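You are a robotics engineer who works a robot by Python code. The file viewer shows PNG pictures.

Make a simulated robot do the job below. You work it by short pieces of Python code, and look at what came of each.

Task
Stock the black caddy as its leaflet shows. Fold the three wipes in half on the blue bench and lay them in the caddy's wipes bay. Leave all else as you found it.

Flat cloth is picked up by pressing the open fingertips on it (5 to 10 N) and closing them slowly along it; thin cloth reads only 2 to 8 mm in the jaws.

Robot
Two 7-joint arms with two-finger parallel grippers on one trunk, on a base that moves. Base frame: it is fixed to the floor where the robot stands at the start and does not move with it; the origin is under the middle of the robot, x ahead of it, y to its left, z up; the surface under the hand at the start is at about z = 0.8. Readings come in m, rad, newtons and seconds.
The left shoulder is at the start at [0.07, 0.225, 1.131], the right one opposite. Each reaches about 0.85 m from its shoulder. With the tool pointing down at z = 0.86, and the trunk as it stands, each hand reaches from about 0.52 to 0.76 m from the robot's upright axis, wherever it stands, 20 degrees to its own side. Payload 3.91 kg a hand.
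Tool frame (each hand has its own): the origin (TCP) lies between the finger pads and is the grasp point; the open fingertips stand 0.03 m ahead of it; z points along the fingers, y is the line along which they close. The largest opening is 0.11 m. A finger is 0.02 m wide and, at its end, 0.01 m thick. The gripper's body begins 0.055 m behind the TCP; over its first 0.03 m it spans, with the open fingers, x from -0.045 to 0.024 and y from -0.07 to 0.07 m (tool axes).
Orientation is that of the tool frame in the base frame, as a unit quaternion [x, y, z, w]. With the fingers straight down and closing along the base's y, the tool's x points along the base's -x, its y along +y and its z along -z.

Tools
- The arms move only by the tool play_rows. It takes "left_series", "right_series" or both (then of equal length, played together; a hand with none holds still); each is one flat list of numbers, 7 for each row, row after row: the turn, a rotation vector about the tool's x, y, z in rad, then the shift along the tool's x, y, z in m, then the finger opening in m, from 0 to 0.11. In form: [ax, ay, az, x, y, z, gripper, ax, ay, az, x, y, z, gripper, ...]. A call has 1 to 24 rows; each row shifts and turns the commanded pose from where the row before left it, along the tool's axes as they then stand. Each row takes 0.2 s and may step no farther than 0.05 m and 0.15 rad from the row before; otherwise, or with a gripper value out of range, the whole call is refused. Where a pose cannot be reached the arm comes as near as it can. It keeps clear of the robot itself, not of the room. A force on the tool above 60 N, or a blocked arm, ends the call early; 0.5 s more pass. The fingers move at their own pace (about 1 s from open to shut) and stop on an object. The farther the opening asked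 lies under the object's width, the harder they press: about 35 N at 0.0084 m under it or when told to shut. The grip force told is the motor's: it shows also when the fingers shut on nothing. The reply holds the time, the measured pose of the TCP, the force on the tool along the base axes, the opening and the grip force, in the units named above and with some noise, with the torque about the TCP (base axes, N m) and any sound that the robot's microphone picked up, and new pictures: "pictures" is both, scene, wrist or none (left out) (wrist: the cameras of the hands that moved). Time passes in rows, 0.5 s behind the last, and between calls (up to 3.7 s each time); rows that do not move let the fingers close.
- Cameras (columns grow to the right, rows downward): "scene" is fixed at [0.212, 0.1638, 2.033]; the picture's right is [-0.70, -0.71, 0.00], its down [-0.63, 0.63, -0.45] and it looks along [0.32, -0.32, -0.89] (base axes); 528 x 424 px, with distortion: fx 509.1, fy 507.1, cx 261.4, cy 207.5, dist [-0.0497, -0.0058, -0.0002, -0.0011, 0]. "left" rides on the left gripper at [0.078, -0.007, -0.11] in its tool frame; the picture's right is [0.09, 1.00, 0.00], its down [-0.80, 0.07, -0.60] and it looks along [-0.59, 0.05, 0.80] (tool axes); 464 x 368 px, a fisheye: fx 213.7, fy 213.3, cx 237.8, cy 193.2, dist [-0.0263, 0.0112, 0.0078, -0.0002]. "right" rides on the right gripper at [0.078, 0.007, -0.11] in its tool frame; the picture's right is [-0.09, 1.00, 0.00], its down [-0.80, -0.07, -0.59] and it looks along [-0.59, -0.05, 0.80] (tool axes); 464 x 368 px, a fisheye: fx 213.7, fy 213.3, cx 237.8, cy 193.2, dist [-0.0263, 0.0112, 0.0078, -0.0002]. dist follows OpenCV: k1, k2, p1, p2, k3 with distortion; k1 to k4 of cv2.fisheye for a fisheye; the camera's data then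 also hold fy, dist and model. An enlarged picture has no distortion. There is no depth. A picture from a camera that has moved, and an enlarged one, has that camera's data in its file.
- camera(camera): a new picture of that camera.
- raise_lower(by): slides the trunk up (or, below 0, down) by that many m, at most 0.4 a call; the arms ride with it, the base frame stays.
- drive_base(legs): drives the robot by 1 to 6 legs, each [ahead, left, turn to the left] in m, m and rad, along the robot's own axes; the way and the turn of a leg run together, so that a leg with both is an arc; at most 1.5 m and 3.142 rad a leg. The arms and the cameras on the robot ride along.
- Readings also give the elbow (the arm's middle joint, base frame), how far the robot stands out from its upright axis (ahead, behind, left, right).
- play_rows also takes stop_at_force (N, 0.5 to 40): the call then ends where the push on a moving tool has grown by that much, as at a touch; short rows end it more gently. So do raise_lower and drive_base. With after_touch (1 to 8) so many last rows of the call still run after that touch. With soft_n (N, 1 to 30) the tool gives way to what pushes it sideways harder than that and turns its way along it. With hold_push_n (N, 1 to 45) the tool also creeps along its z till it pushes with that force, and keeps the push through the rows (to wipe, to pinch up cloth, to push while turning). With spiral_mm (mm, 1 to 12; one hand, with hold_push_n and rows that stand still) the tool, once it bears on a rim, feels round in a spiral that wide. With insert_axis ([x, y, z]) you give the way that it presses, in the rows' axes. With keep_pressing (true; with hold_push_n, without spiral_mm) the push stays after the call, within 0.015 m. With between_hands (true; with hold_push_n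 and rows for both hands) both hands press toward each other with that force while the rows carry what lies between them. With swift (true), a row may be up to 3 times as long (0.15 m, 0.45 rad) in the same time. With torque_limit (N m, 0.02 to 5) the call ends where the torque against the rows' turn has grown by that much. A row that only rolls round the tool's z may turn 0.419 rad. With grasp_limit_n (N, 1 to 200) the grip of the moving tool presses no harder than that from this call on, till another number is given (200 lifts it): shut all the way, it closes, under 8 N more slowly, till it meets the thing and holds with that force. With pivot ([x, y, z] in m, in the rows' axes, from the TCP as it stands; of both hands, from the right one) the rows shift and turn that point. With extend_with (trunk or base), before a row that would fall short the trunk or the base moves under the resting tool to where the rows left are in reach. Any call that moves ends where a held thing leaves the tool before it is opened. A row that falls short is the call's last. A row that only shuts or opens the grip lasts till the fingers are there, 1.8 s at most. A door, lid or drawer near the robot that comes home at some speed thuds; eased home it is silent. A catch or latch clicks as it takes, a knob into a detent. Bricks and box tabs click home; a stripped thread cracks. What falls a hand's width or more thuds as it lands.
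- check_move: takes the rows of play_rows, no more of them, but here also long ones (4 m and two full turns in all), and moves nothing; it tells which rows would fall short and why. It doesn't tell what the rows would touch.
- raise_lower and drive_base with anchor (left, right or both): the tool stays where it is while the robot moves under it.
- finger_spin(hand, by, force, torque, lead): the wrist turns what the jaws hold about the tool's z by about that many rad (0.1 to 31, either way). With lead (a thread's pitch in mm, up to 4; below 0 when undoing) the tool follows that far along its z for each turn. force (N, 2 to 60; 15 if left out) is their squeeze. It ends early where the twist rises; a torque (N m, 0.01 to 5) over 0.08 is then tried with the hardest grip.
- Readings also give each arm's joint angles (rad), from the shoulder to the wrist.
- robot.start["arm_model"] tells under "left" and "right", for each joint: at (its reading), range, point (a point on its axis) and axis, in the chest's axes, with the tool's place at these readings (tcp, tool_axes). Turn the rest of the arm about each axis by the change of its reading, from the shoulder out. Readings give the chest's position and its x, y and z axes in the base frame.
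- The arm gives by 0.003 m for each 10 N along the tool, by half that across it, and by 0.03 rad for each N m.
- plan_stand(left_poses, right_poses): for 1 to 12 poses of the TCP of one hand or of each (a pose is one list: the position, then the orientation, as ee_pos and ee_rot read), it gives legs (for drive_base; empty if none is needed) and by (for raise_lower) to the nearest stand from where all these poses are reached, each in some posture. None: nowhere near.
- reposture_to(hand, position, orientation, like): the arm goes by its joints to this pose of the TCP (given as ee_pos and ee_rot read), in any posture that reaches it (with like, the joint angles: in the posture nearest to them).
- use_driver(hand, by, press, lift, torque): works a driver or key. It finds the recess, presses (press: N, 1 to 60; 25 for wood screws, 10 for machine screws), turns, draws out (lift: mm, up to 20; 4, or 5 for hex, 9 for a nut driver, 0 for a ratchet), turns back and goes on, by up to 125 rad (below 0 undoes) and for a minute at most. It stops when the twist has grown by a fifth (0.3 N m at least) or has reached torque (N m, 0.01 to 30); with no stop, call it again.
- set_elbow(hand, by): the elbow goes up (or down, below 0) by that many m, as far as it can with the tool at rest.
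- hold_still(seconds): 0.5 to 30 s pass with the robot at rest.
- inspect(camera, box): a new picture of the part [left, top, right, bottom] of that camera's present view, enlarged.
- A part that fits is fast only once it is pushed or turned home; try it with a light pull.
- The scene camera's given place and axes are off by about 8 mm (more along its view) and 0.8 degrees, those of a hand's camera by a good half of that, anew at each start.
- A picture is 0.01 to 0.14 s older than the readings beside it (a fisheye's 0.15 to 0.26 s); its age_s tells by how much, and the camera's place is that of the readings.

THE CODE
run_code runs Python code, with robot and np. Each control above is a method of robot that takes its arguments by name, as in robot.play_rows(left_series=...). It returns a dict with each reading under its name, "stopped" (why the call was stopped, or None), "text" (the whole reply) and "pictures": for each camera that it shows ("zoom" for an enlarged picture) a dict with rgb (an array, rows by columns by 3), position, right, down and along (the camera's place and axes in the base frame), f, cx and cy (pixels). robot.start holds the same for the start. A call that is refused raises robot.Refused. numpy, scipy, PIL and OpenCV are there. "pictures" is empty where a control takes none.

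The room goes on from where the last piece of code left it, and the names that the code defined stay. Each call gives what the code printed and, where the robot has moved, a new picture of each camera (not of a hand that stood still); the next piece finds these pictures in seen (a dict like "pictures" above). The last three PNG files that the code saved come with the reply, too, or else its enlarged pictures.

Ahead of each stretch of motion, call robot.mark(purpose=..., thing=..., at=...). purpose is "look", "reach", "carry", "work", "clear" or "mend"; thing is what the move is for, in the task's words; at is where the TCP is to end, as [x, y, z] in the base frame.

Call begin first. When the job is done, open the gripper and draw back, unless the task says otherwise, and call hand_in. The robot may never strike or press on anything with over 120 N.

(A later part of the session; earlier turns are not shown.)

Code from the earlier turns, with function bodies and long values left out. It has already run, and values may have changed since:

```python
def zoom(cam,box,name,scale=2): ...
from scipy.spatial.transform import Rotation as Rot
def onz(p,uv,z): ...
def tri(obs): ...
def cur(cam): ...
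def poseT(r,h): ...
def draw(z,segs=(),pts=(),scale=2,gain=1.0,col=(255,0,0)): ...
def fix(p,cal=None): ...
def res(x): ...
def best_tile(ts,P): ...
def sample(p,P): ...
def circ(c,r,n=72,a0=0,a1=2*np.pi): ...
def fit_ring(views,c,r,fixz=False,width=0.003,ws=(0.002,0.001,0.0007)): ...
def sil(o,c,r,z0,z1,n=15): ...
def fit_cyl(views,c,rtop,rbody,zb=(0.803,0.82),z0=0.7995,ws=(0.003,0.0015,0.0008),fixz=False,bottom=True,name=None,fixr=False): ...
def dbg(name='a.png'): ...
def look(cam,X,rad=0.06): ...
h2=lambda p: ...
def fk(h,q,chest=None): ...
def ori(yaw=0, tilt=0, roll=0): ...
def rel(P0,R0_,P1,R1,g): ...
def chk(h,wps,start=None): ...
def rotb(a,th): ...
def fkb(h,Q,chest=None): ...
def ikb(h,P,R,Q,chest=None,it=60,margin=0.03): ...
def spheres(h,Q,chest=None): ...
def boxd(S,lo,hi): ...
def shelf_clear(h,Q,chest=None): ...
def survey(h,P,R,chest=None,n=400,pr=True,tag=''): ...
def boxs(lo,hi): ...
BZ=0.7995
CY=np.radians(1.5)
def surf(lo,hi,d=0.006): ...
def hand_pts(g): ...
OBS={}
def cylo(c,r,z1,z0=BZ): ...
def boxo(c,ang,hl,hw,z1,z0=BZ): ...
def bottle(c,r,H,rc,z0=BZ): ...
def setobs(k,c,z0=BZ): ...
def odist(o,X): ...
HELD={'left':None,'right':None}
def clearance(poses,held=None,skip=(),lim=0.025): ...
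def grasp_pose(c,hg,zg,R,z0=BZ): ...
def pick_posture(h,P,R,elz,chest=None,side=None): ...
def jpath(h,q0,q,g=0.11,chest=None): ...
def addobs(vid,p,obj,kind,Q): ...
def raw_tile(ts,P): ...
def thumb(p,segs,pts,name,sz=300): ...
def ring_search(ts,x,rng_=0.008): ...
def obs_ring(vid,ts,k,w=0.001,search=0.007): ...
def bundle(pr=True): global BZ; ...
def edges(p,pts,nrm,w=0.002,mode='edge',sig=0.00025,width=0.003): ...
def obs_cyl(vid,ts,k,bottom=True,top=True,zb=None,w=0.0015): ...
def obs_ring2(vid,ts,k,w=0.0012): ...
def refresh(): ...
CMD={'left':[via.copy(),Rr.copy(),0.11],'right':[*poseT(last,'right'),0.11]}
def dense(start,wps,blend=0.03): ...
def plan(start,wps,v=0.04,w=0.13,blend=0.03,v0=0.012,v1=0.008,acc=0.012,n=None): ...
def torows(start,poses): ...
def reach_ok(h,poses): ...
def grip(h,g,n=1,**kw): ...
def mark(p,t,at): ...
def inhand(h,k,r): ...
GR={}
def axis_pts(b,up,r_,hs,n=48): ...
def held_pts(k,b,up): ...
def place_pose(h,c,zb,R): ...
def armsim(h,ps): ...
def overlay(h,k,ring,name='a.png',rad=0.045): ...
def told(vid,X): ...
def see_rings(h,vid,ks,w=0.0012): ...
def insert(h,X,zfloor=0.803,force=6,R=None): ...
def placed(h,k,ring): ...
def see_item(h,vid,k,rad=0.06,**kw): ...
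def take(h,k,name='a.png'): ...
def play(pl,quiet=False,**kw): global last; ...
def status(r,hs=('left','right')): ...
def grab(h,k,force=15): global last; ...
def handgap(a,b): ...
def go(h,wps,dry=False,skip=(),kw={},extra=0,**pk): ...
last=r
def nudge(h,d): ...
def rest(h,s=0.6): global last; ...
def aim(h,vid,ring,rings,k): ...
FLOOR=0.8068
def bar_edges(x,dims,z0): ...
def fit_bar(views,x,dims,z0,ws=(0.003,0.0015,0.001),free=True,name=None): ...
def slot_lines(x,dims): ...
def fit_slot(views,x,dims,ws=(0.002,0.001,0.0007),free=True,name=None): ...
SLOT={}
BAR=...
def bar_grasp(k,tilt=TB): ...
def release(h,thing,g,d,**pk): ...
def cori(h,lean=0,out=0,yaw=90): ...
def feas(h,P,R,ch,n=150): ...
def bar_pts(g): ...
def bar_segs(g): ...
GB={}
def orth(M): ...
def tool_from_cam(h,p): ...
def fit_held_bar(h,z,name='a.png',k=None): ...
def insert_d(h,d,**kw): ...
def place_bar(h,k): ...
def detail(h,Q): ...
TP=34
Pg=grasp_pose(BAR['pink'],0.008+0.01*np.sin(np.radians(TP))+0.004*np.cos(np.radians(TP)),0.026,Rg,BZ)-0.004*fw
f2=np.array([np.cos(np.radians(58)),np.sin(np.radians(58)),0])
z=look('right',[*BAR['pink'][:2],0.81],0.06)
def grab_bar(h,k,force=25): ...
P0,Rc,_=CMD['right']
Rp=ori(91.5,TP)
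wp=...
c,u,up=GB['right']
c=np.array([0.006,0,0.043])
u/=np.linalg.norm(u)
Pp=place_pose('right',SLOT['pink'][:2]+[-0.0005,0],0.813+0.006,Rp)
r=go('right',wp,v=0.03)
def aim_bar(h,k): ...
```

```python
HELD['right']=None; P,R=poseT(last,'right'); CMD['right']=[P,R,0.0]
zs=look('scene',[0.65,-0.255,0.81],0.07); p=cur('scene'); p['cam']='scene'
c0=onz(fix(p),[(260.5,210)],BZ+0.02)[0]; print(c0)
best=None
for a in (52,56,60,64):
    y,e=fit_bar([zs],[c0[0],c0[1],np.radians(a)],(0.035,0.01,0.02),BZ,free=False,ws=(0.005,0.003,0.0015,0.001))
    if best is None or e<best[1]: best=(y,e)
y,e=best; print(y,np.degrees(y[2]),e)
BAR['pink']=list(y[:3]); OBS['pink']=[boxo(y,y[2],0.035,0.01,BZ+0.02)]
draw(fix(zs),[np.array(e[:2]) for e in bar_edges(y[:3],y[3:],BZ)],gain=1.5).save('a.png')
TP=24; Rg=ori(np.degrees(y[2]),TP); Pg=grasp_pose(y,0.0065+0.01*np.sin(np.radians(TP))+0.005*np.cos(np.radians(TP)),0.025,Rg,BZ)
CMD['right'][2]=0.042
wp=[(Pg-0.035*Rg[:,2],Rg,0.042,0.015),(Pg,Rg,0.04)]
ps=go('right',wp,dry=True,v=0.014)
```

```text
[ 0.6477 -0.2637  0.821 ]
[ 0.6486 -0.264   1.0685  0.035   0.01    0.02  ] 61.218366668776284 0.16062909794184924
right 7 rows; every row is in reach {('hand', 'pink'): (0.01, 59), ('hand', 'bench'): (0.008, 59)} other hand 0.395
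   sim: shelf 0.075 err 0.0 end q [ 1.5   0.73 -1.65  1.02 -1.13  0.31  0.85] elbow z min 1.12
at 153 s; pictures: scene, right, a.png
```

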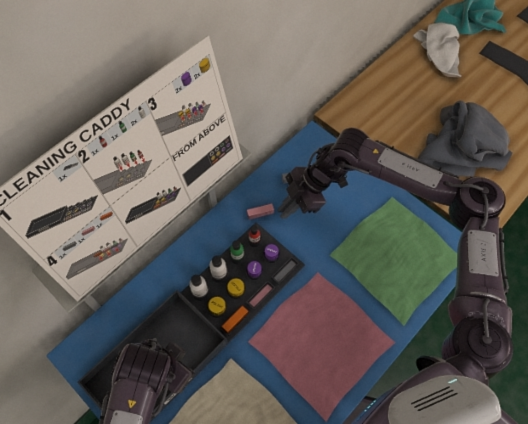

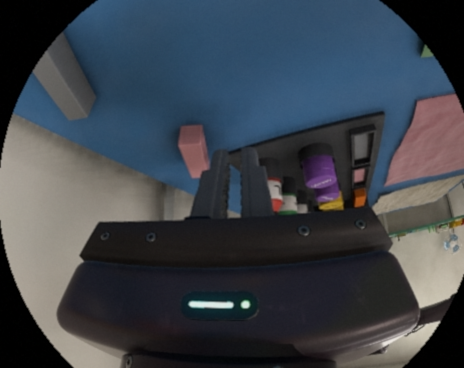

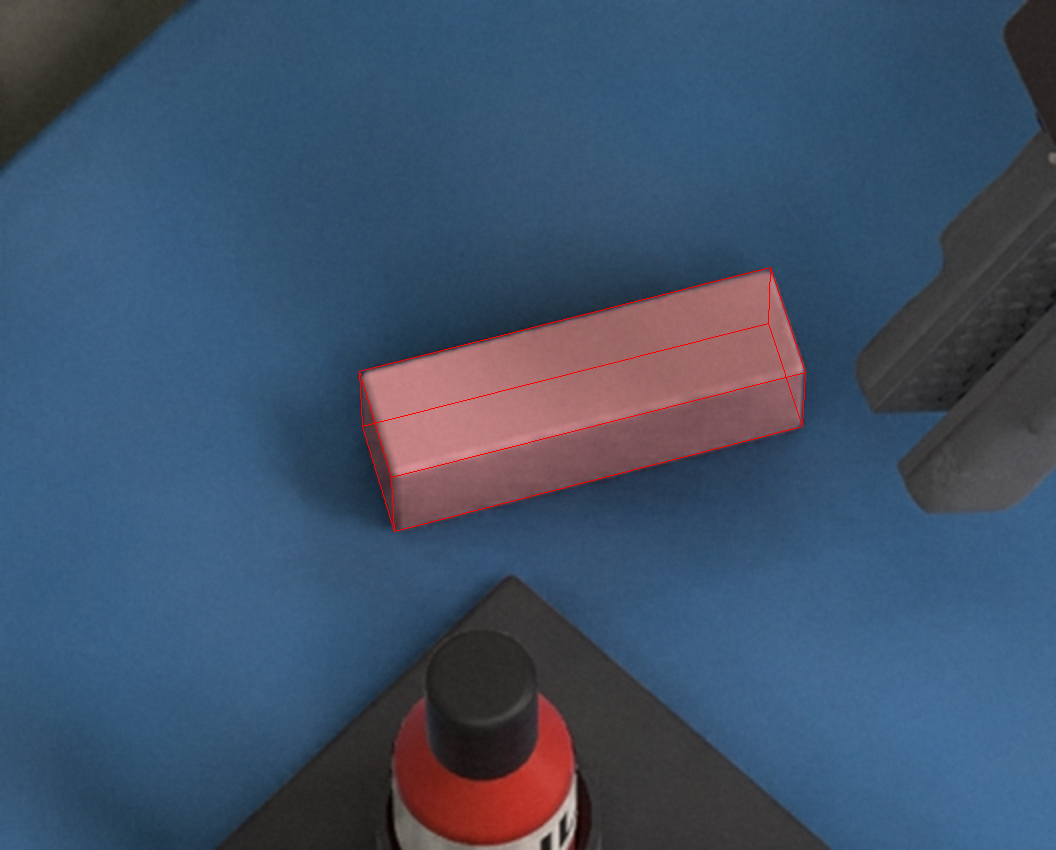

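```python
OBS['plate']=[boxo((0.5445,-0.102),CY,0.085,0.139,0.807)]
Pg=Pg+[0,0,0.0005]
wp=[(Pg-0.035*Rg[:,2],Rg,0.038,0.015),(Pg,Rg,0.038)]; CMD['right'][2]=0.038
ps=go('right',wp,dry=True,v=0.011)
mark('mend','pink bar',Pg)
r=go('right',wp,v=0.011,extra=1)
def grab_bar(h,k,force=25):
    r=grip(h,0.0,n=3,grasp_limit_n=force)
    z=look(h,[*BAR[k][:2],0.81],0.05); P,R=tool_from_cam(h,z); yaw=np.arctan2(-R[0,1],R[1,1])
    c0=R.T@(np.r_[BAR[k][:2],BZ]-P); c0[1]=0; c0=P+R@c0
    y,e=fit_bar([z],[c0[0],c0[1],yaw],(0.035,0.01,0.02),BZ,free=False,ws=(0.003,0.0015,0.001))
    cs=R.T@(np.r_[y[:2],BZ]-P); up=R.T@np.array([0,0,1.]); u=R.T@np.array([np.cos(y[2]),np.sin(y[2]),0])
    print('seen',cs,'expected',R.T@(c0-P),'axis',u,'fit',round(e,2))
    GR[h]=(cs,up); GB[h]=(cs,u,up); HELD[h]=bar_pts(GB[h]); OBS.pop(k)
    draw(fix(z),[P+s@R.T for s in bar_segs(GB[h])],gain=1.5).save('a.png')
grab_bar('right','pink',30)
P0,Rc,_=CMD['right']; Rp=ori(91.5,TP)
Pp=place_pose('right',SLOT['pink'][:2]+[-0.0005,0],0.813+0.006,Rp)
wp=[(P0+[-0.014,-0.026,0.012],Rc,0,0.015),(np.array([0.57,-0.32,P0[2]+0.014]),ori(72,TP),0,0.04),(np.array([0.478,-0.29,Pp[2]+0.003]),ori(90,TP),0,0.05),(Pp+[-0.001,-0.04,0.003],Rp,0,0.03),(Pp,Rp,0)]
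ps=go('right',wp,dry=True,v=0.02,acc=0.005,v0=0.005)
```

```text
right 8 rows; every row is in reach {('hand', 'pink'): (0.009, 59), ('hand', 'bench'): (0.0085, 59), ('hand', 'plate'): (0.0087, 59)} other hand 0.395
   sim: shelf 0.075 err 0.0 end q [ 1.51  0.73 -1.65  1.02 -1.13  0.31  0.85] elbow z min 1.12
right t 155.4 P [ 0.6437 -0.2722  0.8403] err mm [-0.   0.7  0.8] mrad [2. 1. 0.] F [-1.1, -0.9, 0.8] w 0.0376 grip 0.1
   q [ 1.51  0.75 -1.61  1.05 -1.16  0.28  0.86] elbow [0.303, -0.414, 1.115] shelf 0.076
right t 157.0 P [ 0.6432 -0.272   0.8405] err mm [-0.5  0.9  1. ] mrad [-2. -4. -1.] F [0.1, 0.5, 0.4] w 0.0192 grip 27.2
   q [ 1.51  0.75 -1.61  1.06 -1.16  0.28  0.86] elbow [0.302, -0.415, 1.1151] shelf 0.076
seen [ 0.0082 -0.      0.0396] expected [0.0069 0.     0.0402] axis [-0.9135  0.0018  0.4069] fit 0.1
right 21 rows; every row is in reach {('hand', 'bench'): (0.0093, 0), ('hand', 'plate'): (0.0127, 0), ('load', 'bench'): (0.0012, 0), ('load', 'plate'): (0.012, 59), ('load', 'slotgrey'): (0.0071, 53), ('hand', 'slotgrey'): (0.0167, 47), ('load', 'slotpink'): (0.006, 59), ('hand', 'slotpink'): (0.014, 59), ('hand', 'p1'): (0.0163, 54), ('hand', 'ringP1'): (0.0184, 51), ('load', 'slotorange'): (0.016, 59), ('hand', 'y2c'): (0.0191, 59), ('load', 'orange'): (0.0189, 59)} other hand 0.224
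   sim: shelf 0.081 err 0.0 end q [ 1.5   0.82 -1.57  1.76 -1.19  0.2   0.94] elbow z min 1.12
at 157 s; pictures: scene, right, a.png
```

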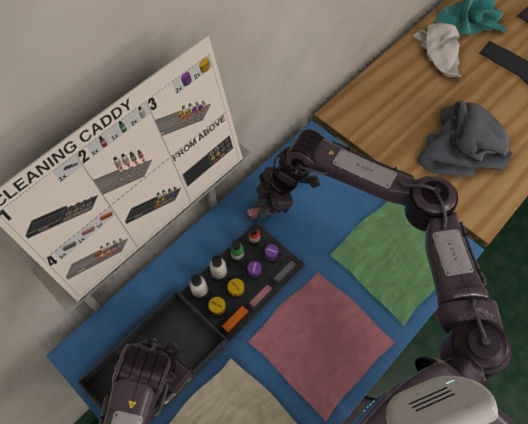

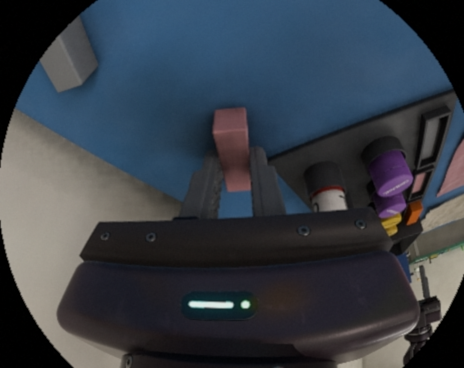

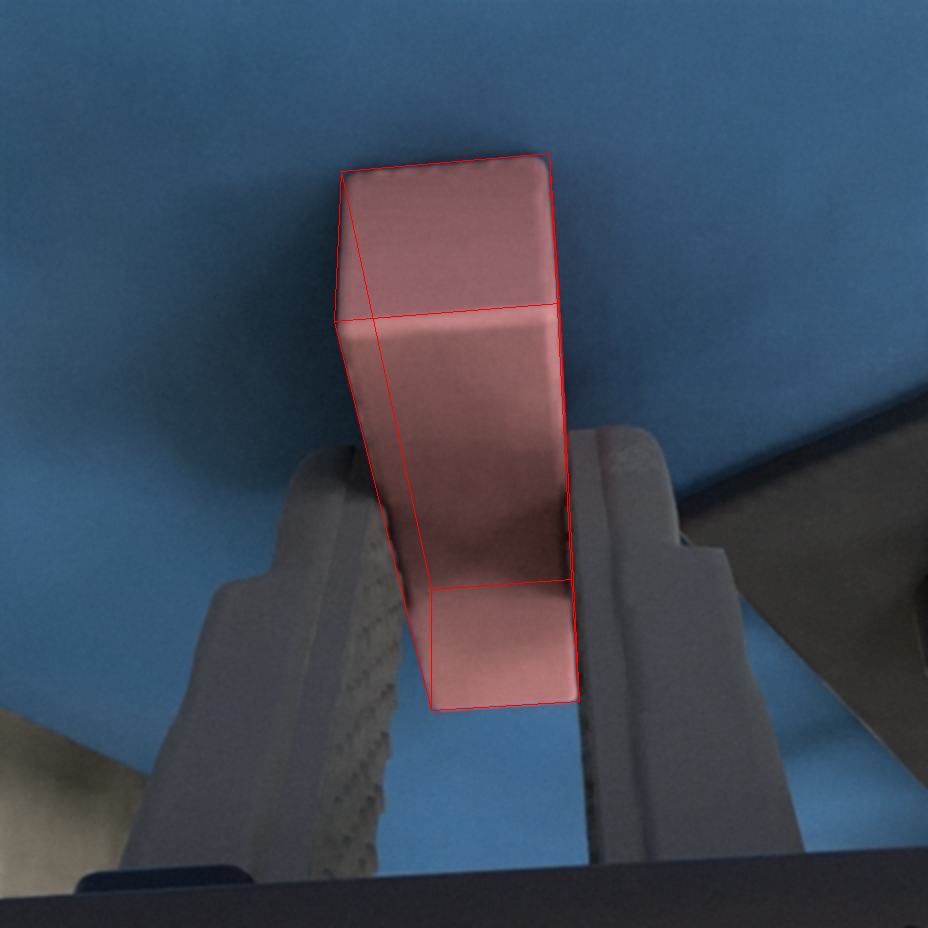

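```python
mark('carry','pink bar',place_pose('right',SLOT['pink'],FLOOR,Rp))
r=go('right',wp,v=0.02,acc=0.005,v0=0.005)
if not r['stopped']: aim_bar('right','pink')
```

```text
right t 162.2 P [ 0.4823 -0.1098  0.8593] err mm [-0.5  1.3  0.8] mrad [-3. -2. -5.] F [-0.1, 0.3, 1.8] w 0.0192 grip 27.8
   q [ 1.53  0.82 -1.59  1.79 -1.18  0.2   0.97] elbow [0.288, -0.432, 1.119] shelf 0.111
right t 162.8 P [ 0.4823 -0.11    0.8593] err mm [-0.5  1.1  0.8] mrad [-3. -2. -5.] F [-0.1, 0.3, 1.8] w 0.0192 grip 27.6
   q [ 1.53  0.82 -1.59  1.79 -1.18  0.2   0.97] elbow [0.288, -0.432, 1.12] shelf 0.111
bar model [ 0.4816 -0.1019  0.82  ] seen [ 0.4816 -0.1018  1.5912] slot [ 0.4831 -0.1025  1.5972] pitch -0.0021929150305270277
at 163 s; pictures: scene, right, a.png, b.png
```

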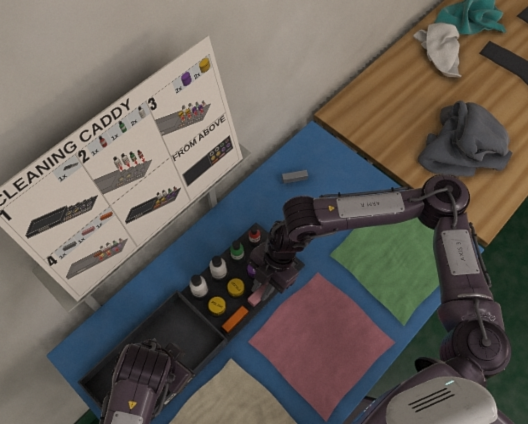

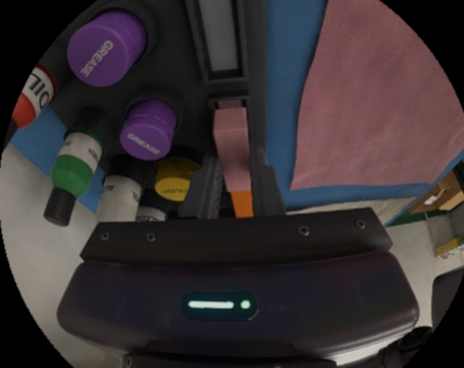

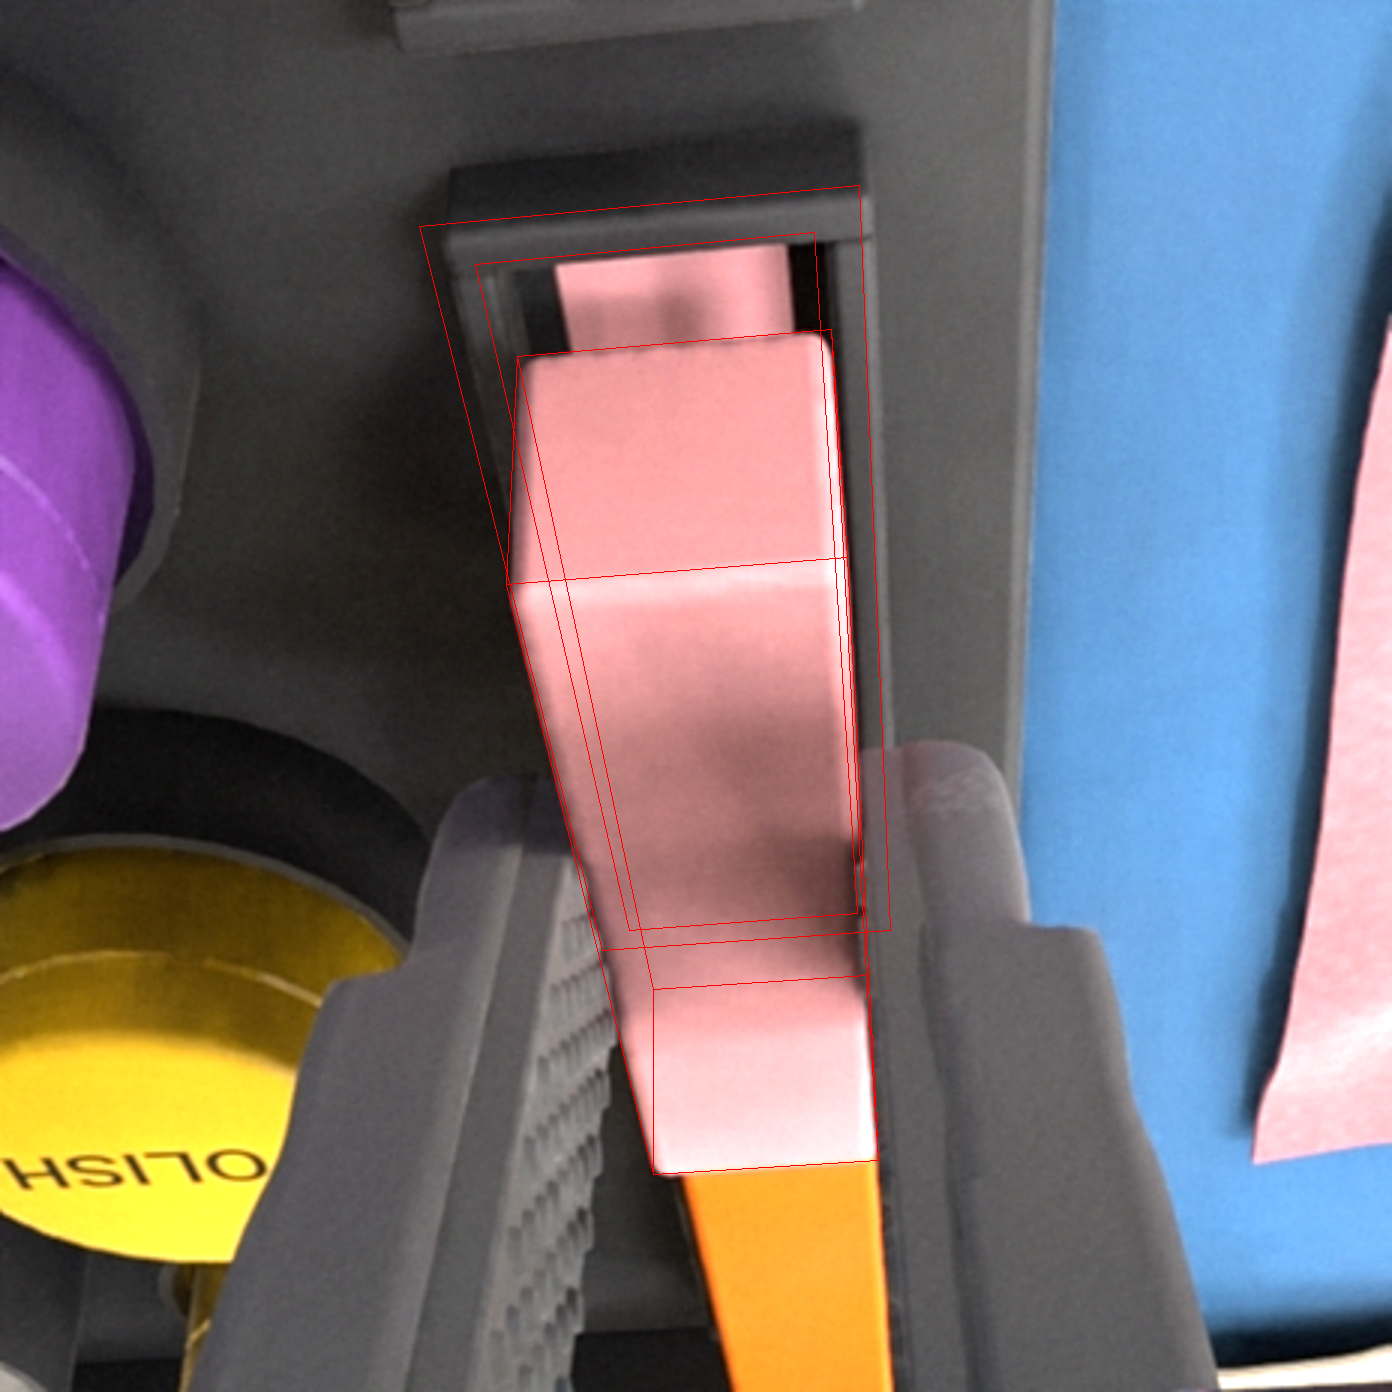

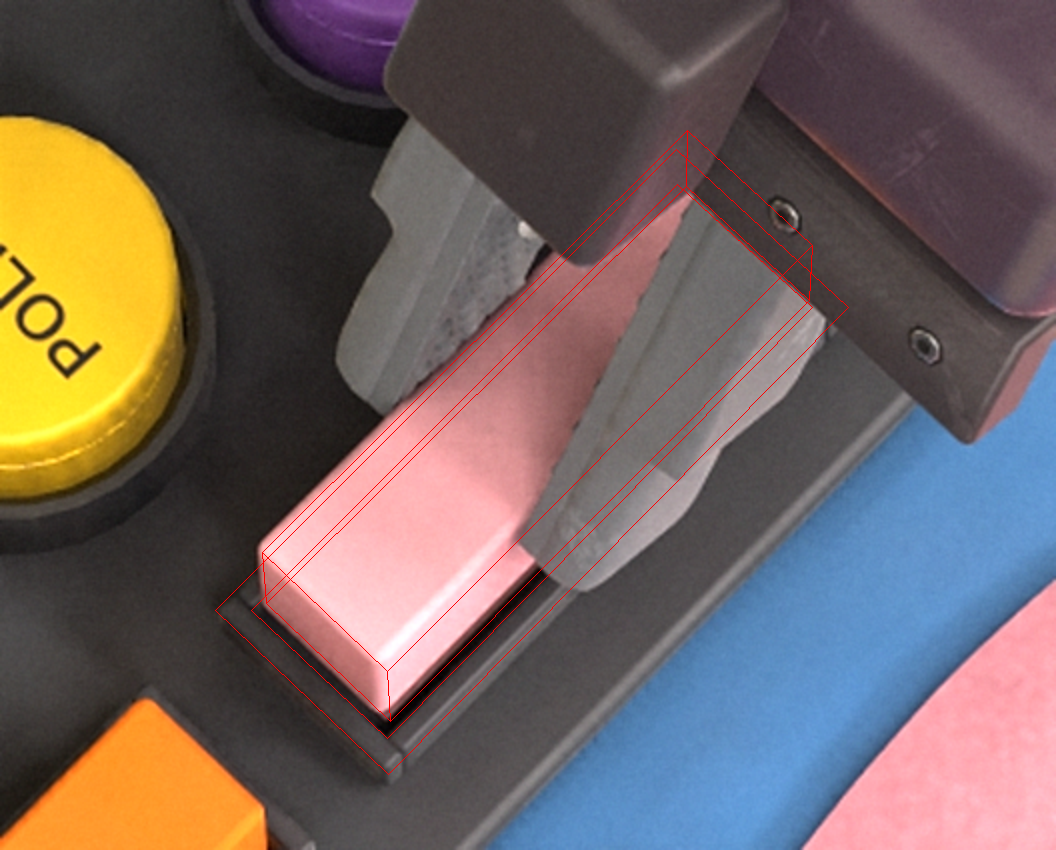

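```python
Rc=Rot.from_rotvec([0,0,0.005]).as_matrix()@CMD['right'][1]
b=insert_d('right',[0.0004,-0.0005],zfloor=0.8058,R=Rc)
z=look('right',[*SLOT['pink'][:2],0.82],0.05); draw(z,gain=2).save('a.png')
```

```text
right t 163.9 P [ 0.4833 -0.1107  0.8463] err mm [0.1 0.9 1.8] mrad [ 0. -1. -1.] F [-1.6, -1.3, 4.2] w 0.0192 grip 27.7
   q [ 1.5   0.82 -1.6   1.77 -1.16  0.19  0.94] elbow [0.289, -0.43, 1.114] shelf 0.110
base of the item at [ 0.4831 -0.1021  0.8068] off [ 0.5 -0.1]
at 164 s; pictures: scene, right, a.png
```

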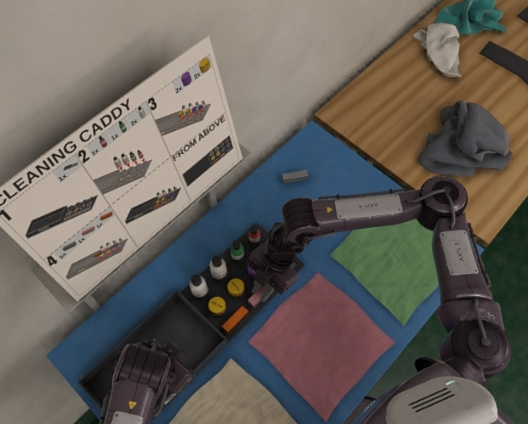

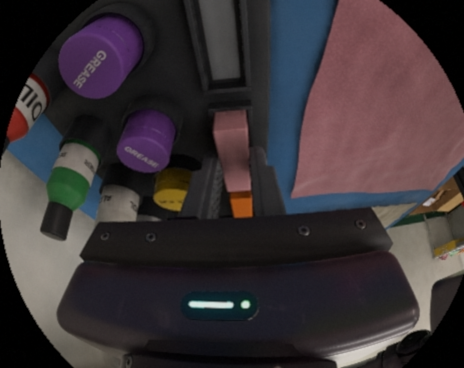

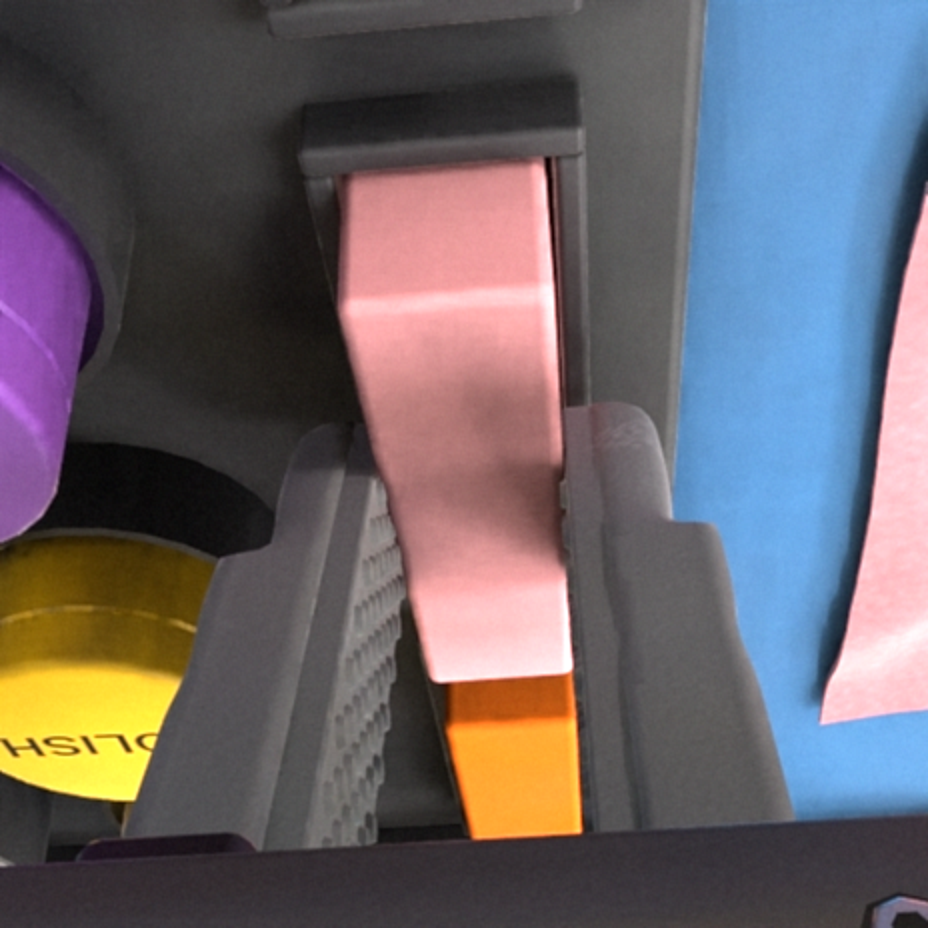

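```python
place_bar('right','pink')
release('right','pink bar',0.03,0.04)
Rg=ori(np.degrees(BAR['grey'][2]),TP); Pg=grasp_pose(BAR['grey'],0.007+0.01*np.sin(np.radians(TP))+0.005*np.cos(np.radians(TP)),0.025,Rg,BZ)
wp=[(np.array([0.50,-0.25,0.895]),ori(80,TP),0.036,0.08),(Pg-0.045*Rg[:,2]+[-0.006,0.003,0],Rg,0.04,0.03),(Pg,Rg,0.04)]
ps=go('right',wp,dry=True); assert 'every row' in reach_ok('right',ps)
mark('reach','grey bar',Pg)
r=go('right',wp,v0=0.02,extra=1)
P,R=poseT(r,'right'); off=R.T@(np.r_[BAR['grey'][:2],BZ]-P); print(off); assert abs(off[1])<0.003
grab_bar('right','grey',30)
P0,Rc,_=CMD['right']; Rp=ori(91.5,TP)
Pp=place_pose('right',SLOT['grey'][:2]+[-0.0005,0],0.813+0.006,Rp)
wp=[(P0+[-0.022,0.008,0.014],Rc,0,0.015),(np.array([0.49,-0.31,Pp[2]+0.002]),ori(86,TP),0,0.07),(Pp+[-0.001,-0.03,0.002],Rp,0,0.02),(Pp,Rp,0)]
ps=go('right',wp,dry=True,v=0.02,acc=0.005,v0=0.005)
```

```text
right t 165.7 P [ 0.4835 -0.1276  0.8834] err mm [-0.3  0.3  0.6] mrad [ 0. -1. -1.] F [-0.6, -1.3, 0.1] w 0.03 grip 0.1
   q [ 1.56  0.87 -1.56  1.79 -1.24  0.25  0.94] elbow [0.279, -0.441, 1.128] shelf 0.110
right 13 rows; every row is in reach {('hand', 'p1'): (0.0155, 2), ('hand', 'p2'): (0.0175, 11), ('hand', 'grey'): (0.0079, 51), ('hand', 'bench'): (0.0085, 59)} other hand 0.251
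   sim: shelf 0.11 err 0.0 end q [ 1.54  0.61 -1.85  0.41 -1.23  0.64  0.49] elbow z min 1.12
right t 169.3 P [ 0.6525 -0.4157  0.8411] err mm [-0.7  0.4  1.6] mrad [ 0. -2. -4.] F [-0.7, -0.7, 1.3] w 0.0394 grip 0.0
   q [ 1.56  0.69 -1.78  0.55 -1.23  0.55  0.53] elbow [0.314, -0.401, 1.121] shelf 0.173
[ 0.007  -0.0007  0.0408]
right t 171.1 P [ 0.6526 -0.4148  0.8408] err mm [-0.6  1.3  1.3] mrad [-3. -1. -1.] F [0.2, -0.5, 1.9] w 0.0192 grip 27.8
   q [ 1.56  0.7  -1.78  0.56 -1.23  0.54  0.54] elbow [0.313, -0.402, 1.121] shelf 0.173
seen [0.0075 0.     0.04  ] expected [ 0.007  -0.      0.0402] axis [-0.9141  0.0014  0.4055] fit 0.15
right 19 rows; every row is in reach {('hand', 'bench'): (0.0094, 0), ('load', 'bench'): (0.0012, 0), ('load', 'plate'): (0.0119, 59), ('load', 'slotgrey'): (0.0059, 59), ('hand', 'slotgrey'): (0.0141, 59), ('hand', 'p2'): (0.0169, 59), ('hand', 'ringP2'): (0.0164, 59), ('load', 'slotpink'): (0.0162, 59), ('load', 'pink'): (0.019, 59)} other hand 0.311
   sim: shelf 0.125 err 0.0 end q [ 1.51  1.01 -1.57  1.73 -1.25  0.28  0.73] elbow z min 1.12
at 171 s; pictures: scene, right, a.png
```

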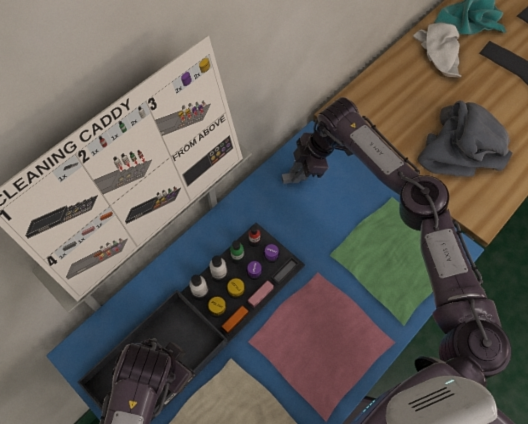

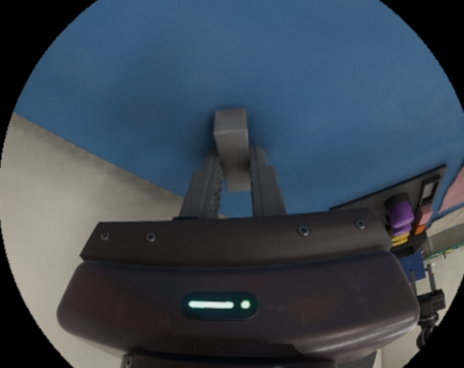

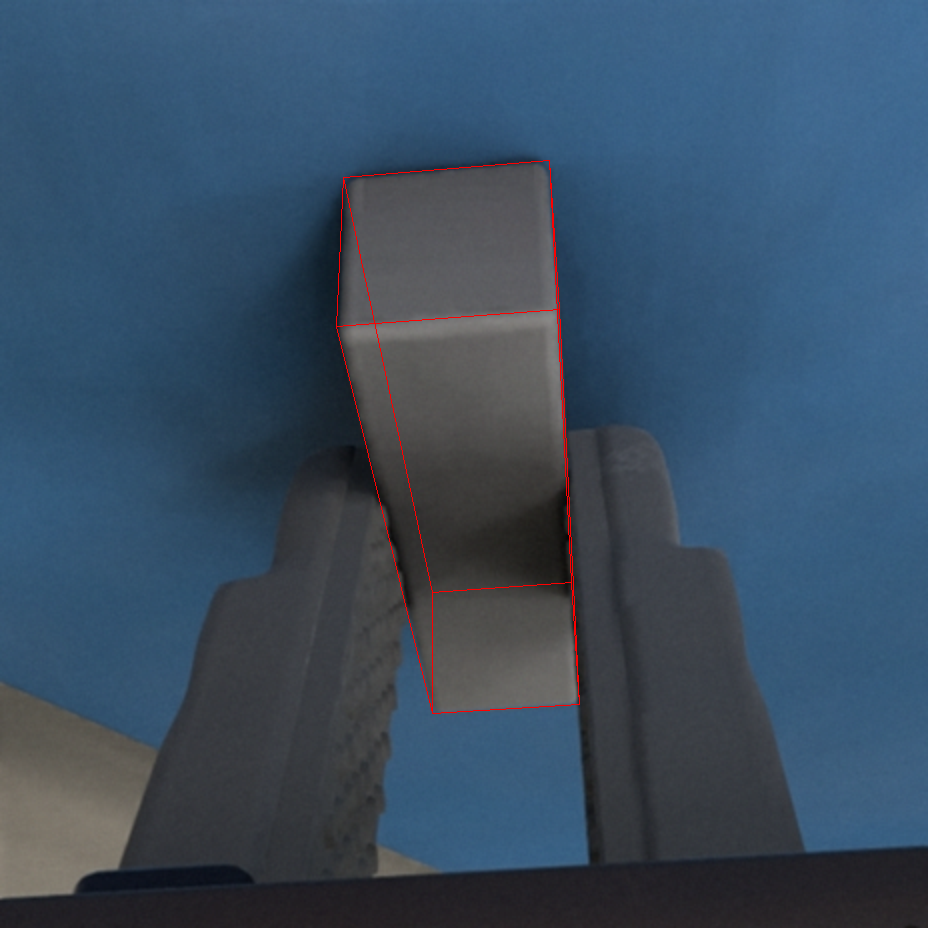

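```python
mark('carry','grey bar',place_pose('right',SLOT['grey'],FLOOR,Rp))
r=go('right',wp,v=0.02,acc=0.005,v0=0.005)
if not r['stopped']: aim_bar('right','grey')
```

```text
right t 175.8 P [ 0.4851 -0.2002  0.859 ] err mm [-0.5  0.7  0.4] mrad [ 3. -0.  1.] F [-1.4, -1.3, 0.5] w 0.0192 grip 27.7
   q [ 1.51  1.02 -1.56  1.75 -1.25  0.28  0.74] elbow [0.245, -0.47, 1.117] shelf 0.126
right t 176.4 P [ 0.485  -0.2002  0.859 ] err mm [-0.6  0.7  0.4] mrad [ 3. -0.  1.] F [-1.3, -1.4, 0.3] w 0.0192 grip 27.6
   q [ 1.51  1.02 -1.56  1.75 -1.25  0.28  0.74] elbow [0.245, -0.47, 1.117] shelf 0.126
bar model [ 0.484  -0.1912  0.8194] seen [ 0.484  -0.1912  1.5976] slot [ 0.4859 -0.1915  1.5963] pitch 0.003056878858810749
at 176 s; pictures: scene, right, a.png, b.png
```

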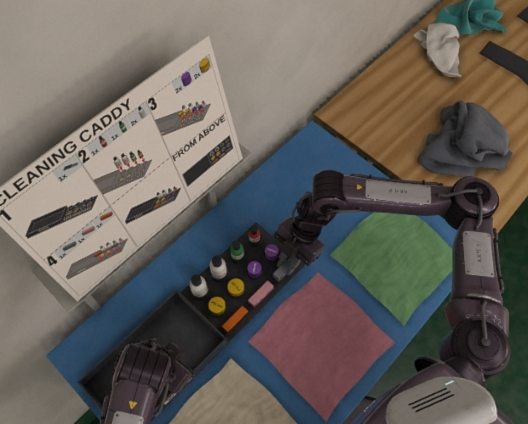

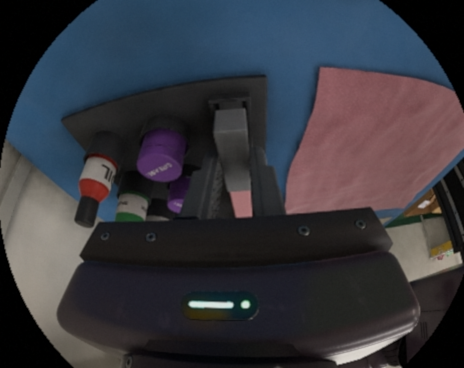

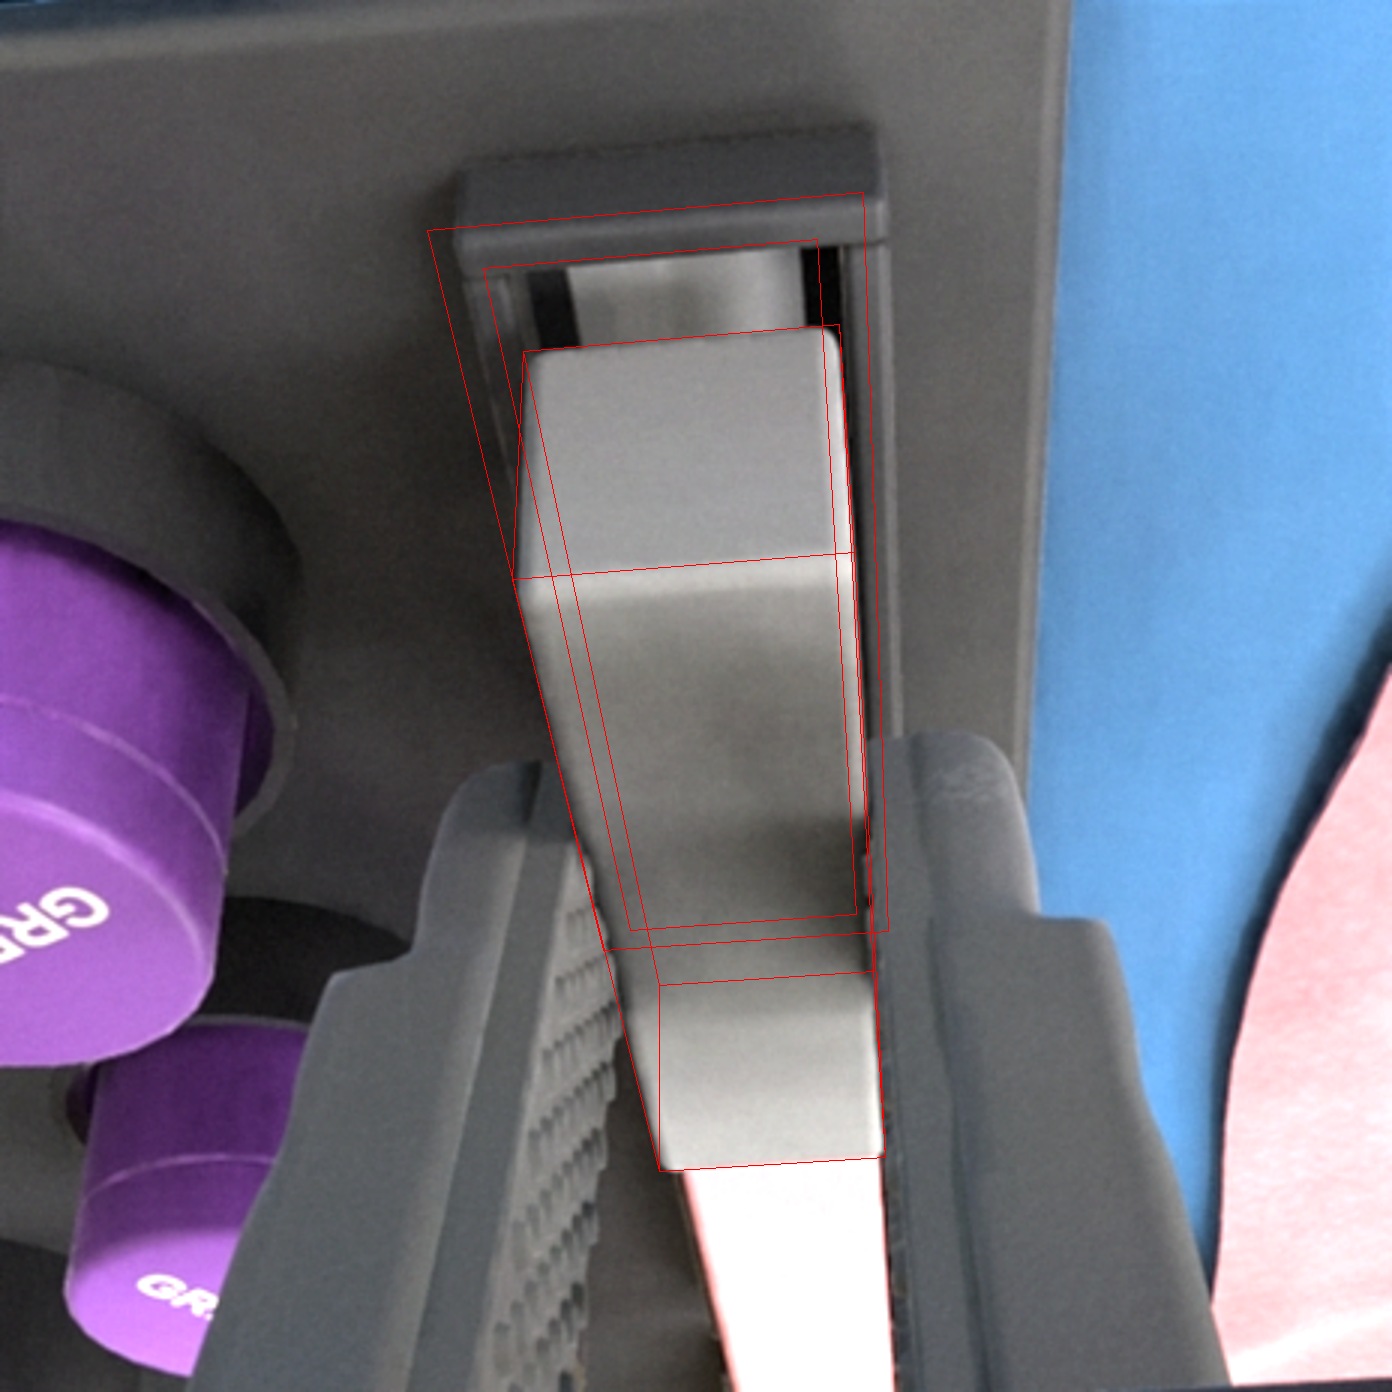

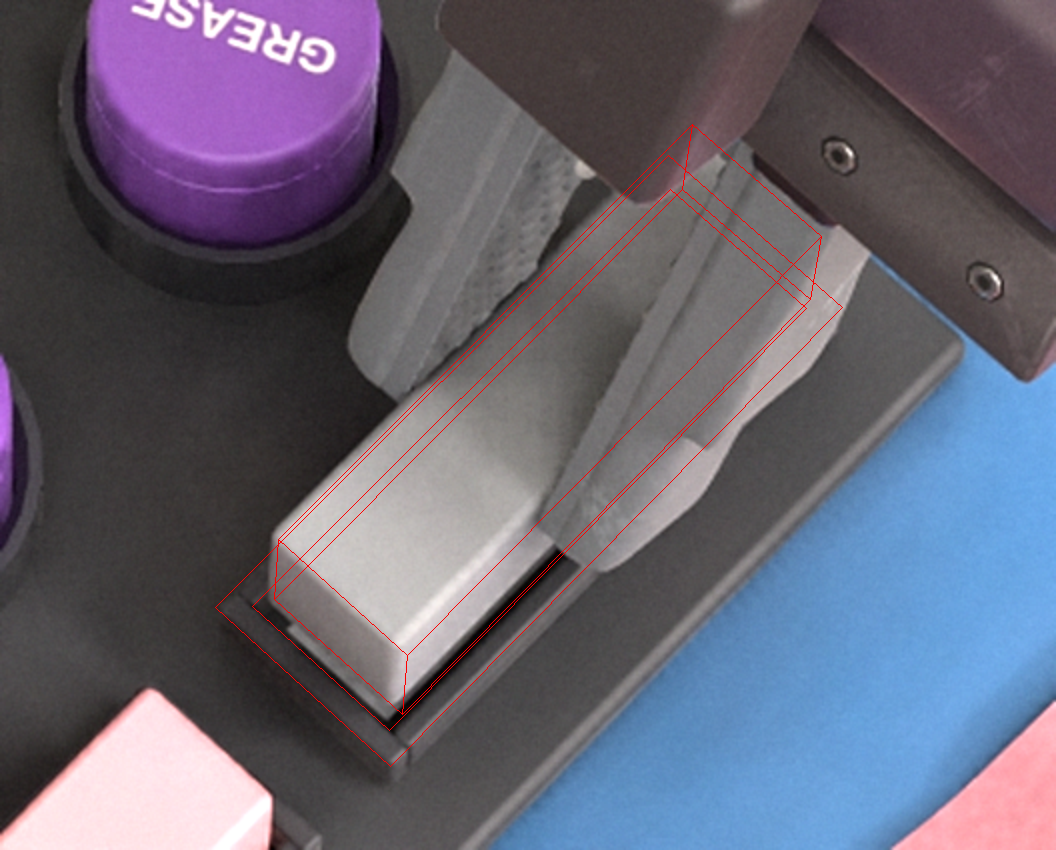

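```python
b=insert_d('right',[0.0002,-0.0001],zfloor=0.8058)
z=look('right',[*SLOT['grey'][:2],0.82],0.05); draw(z,gain=2).save('a.png')
zoom('left',[0,60,130,330],'b.png')
zoom('right',[370,150,464,340],'c.png')
```

```text
right t 177.6 P [ 0.485  -0.201   0.8465] err mm [-0.8 -0.   1.5] mrad [ 0. -3.  1.] F [0.5, -0.7, 2.7] w 0.0192 grip 27.4
   q [ 1.49  1.02 -1.57  1.74 -1.23  0.26  0.73] elbow [0.245, -0.469, 1.113] shelf 0.132
base of the item at [ 0.4849 -0.1916  0.8069] off [-0.1 -0.8]
at 178 s; pictures: scene, right, a.png, b.png, c.png
```

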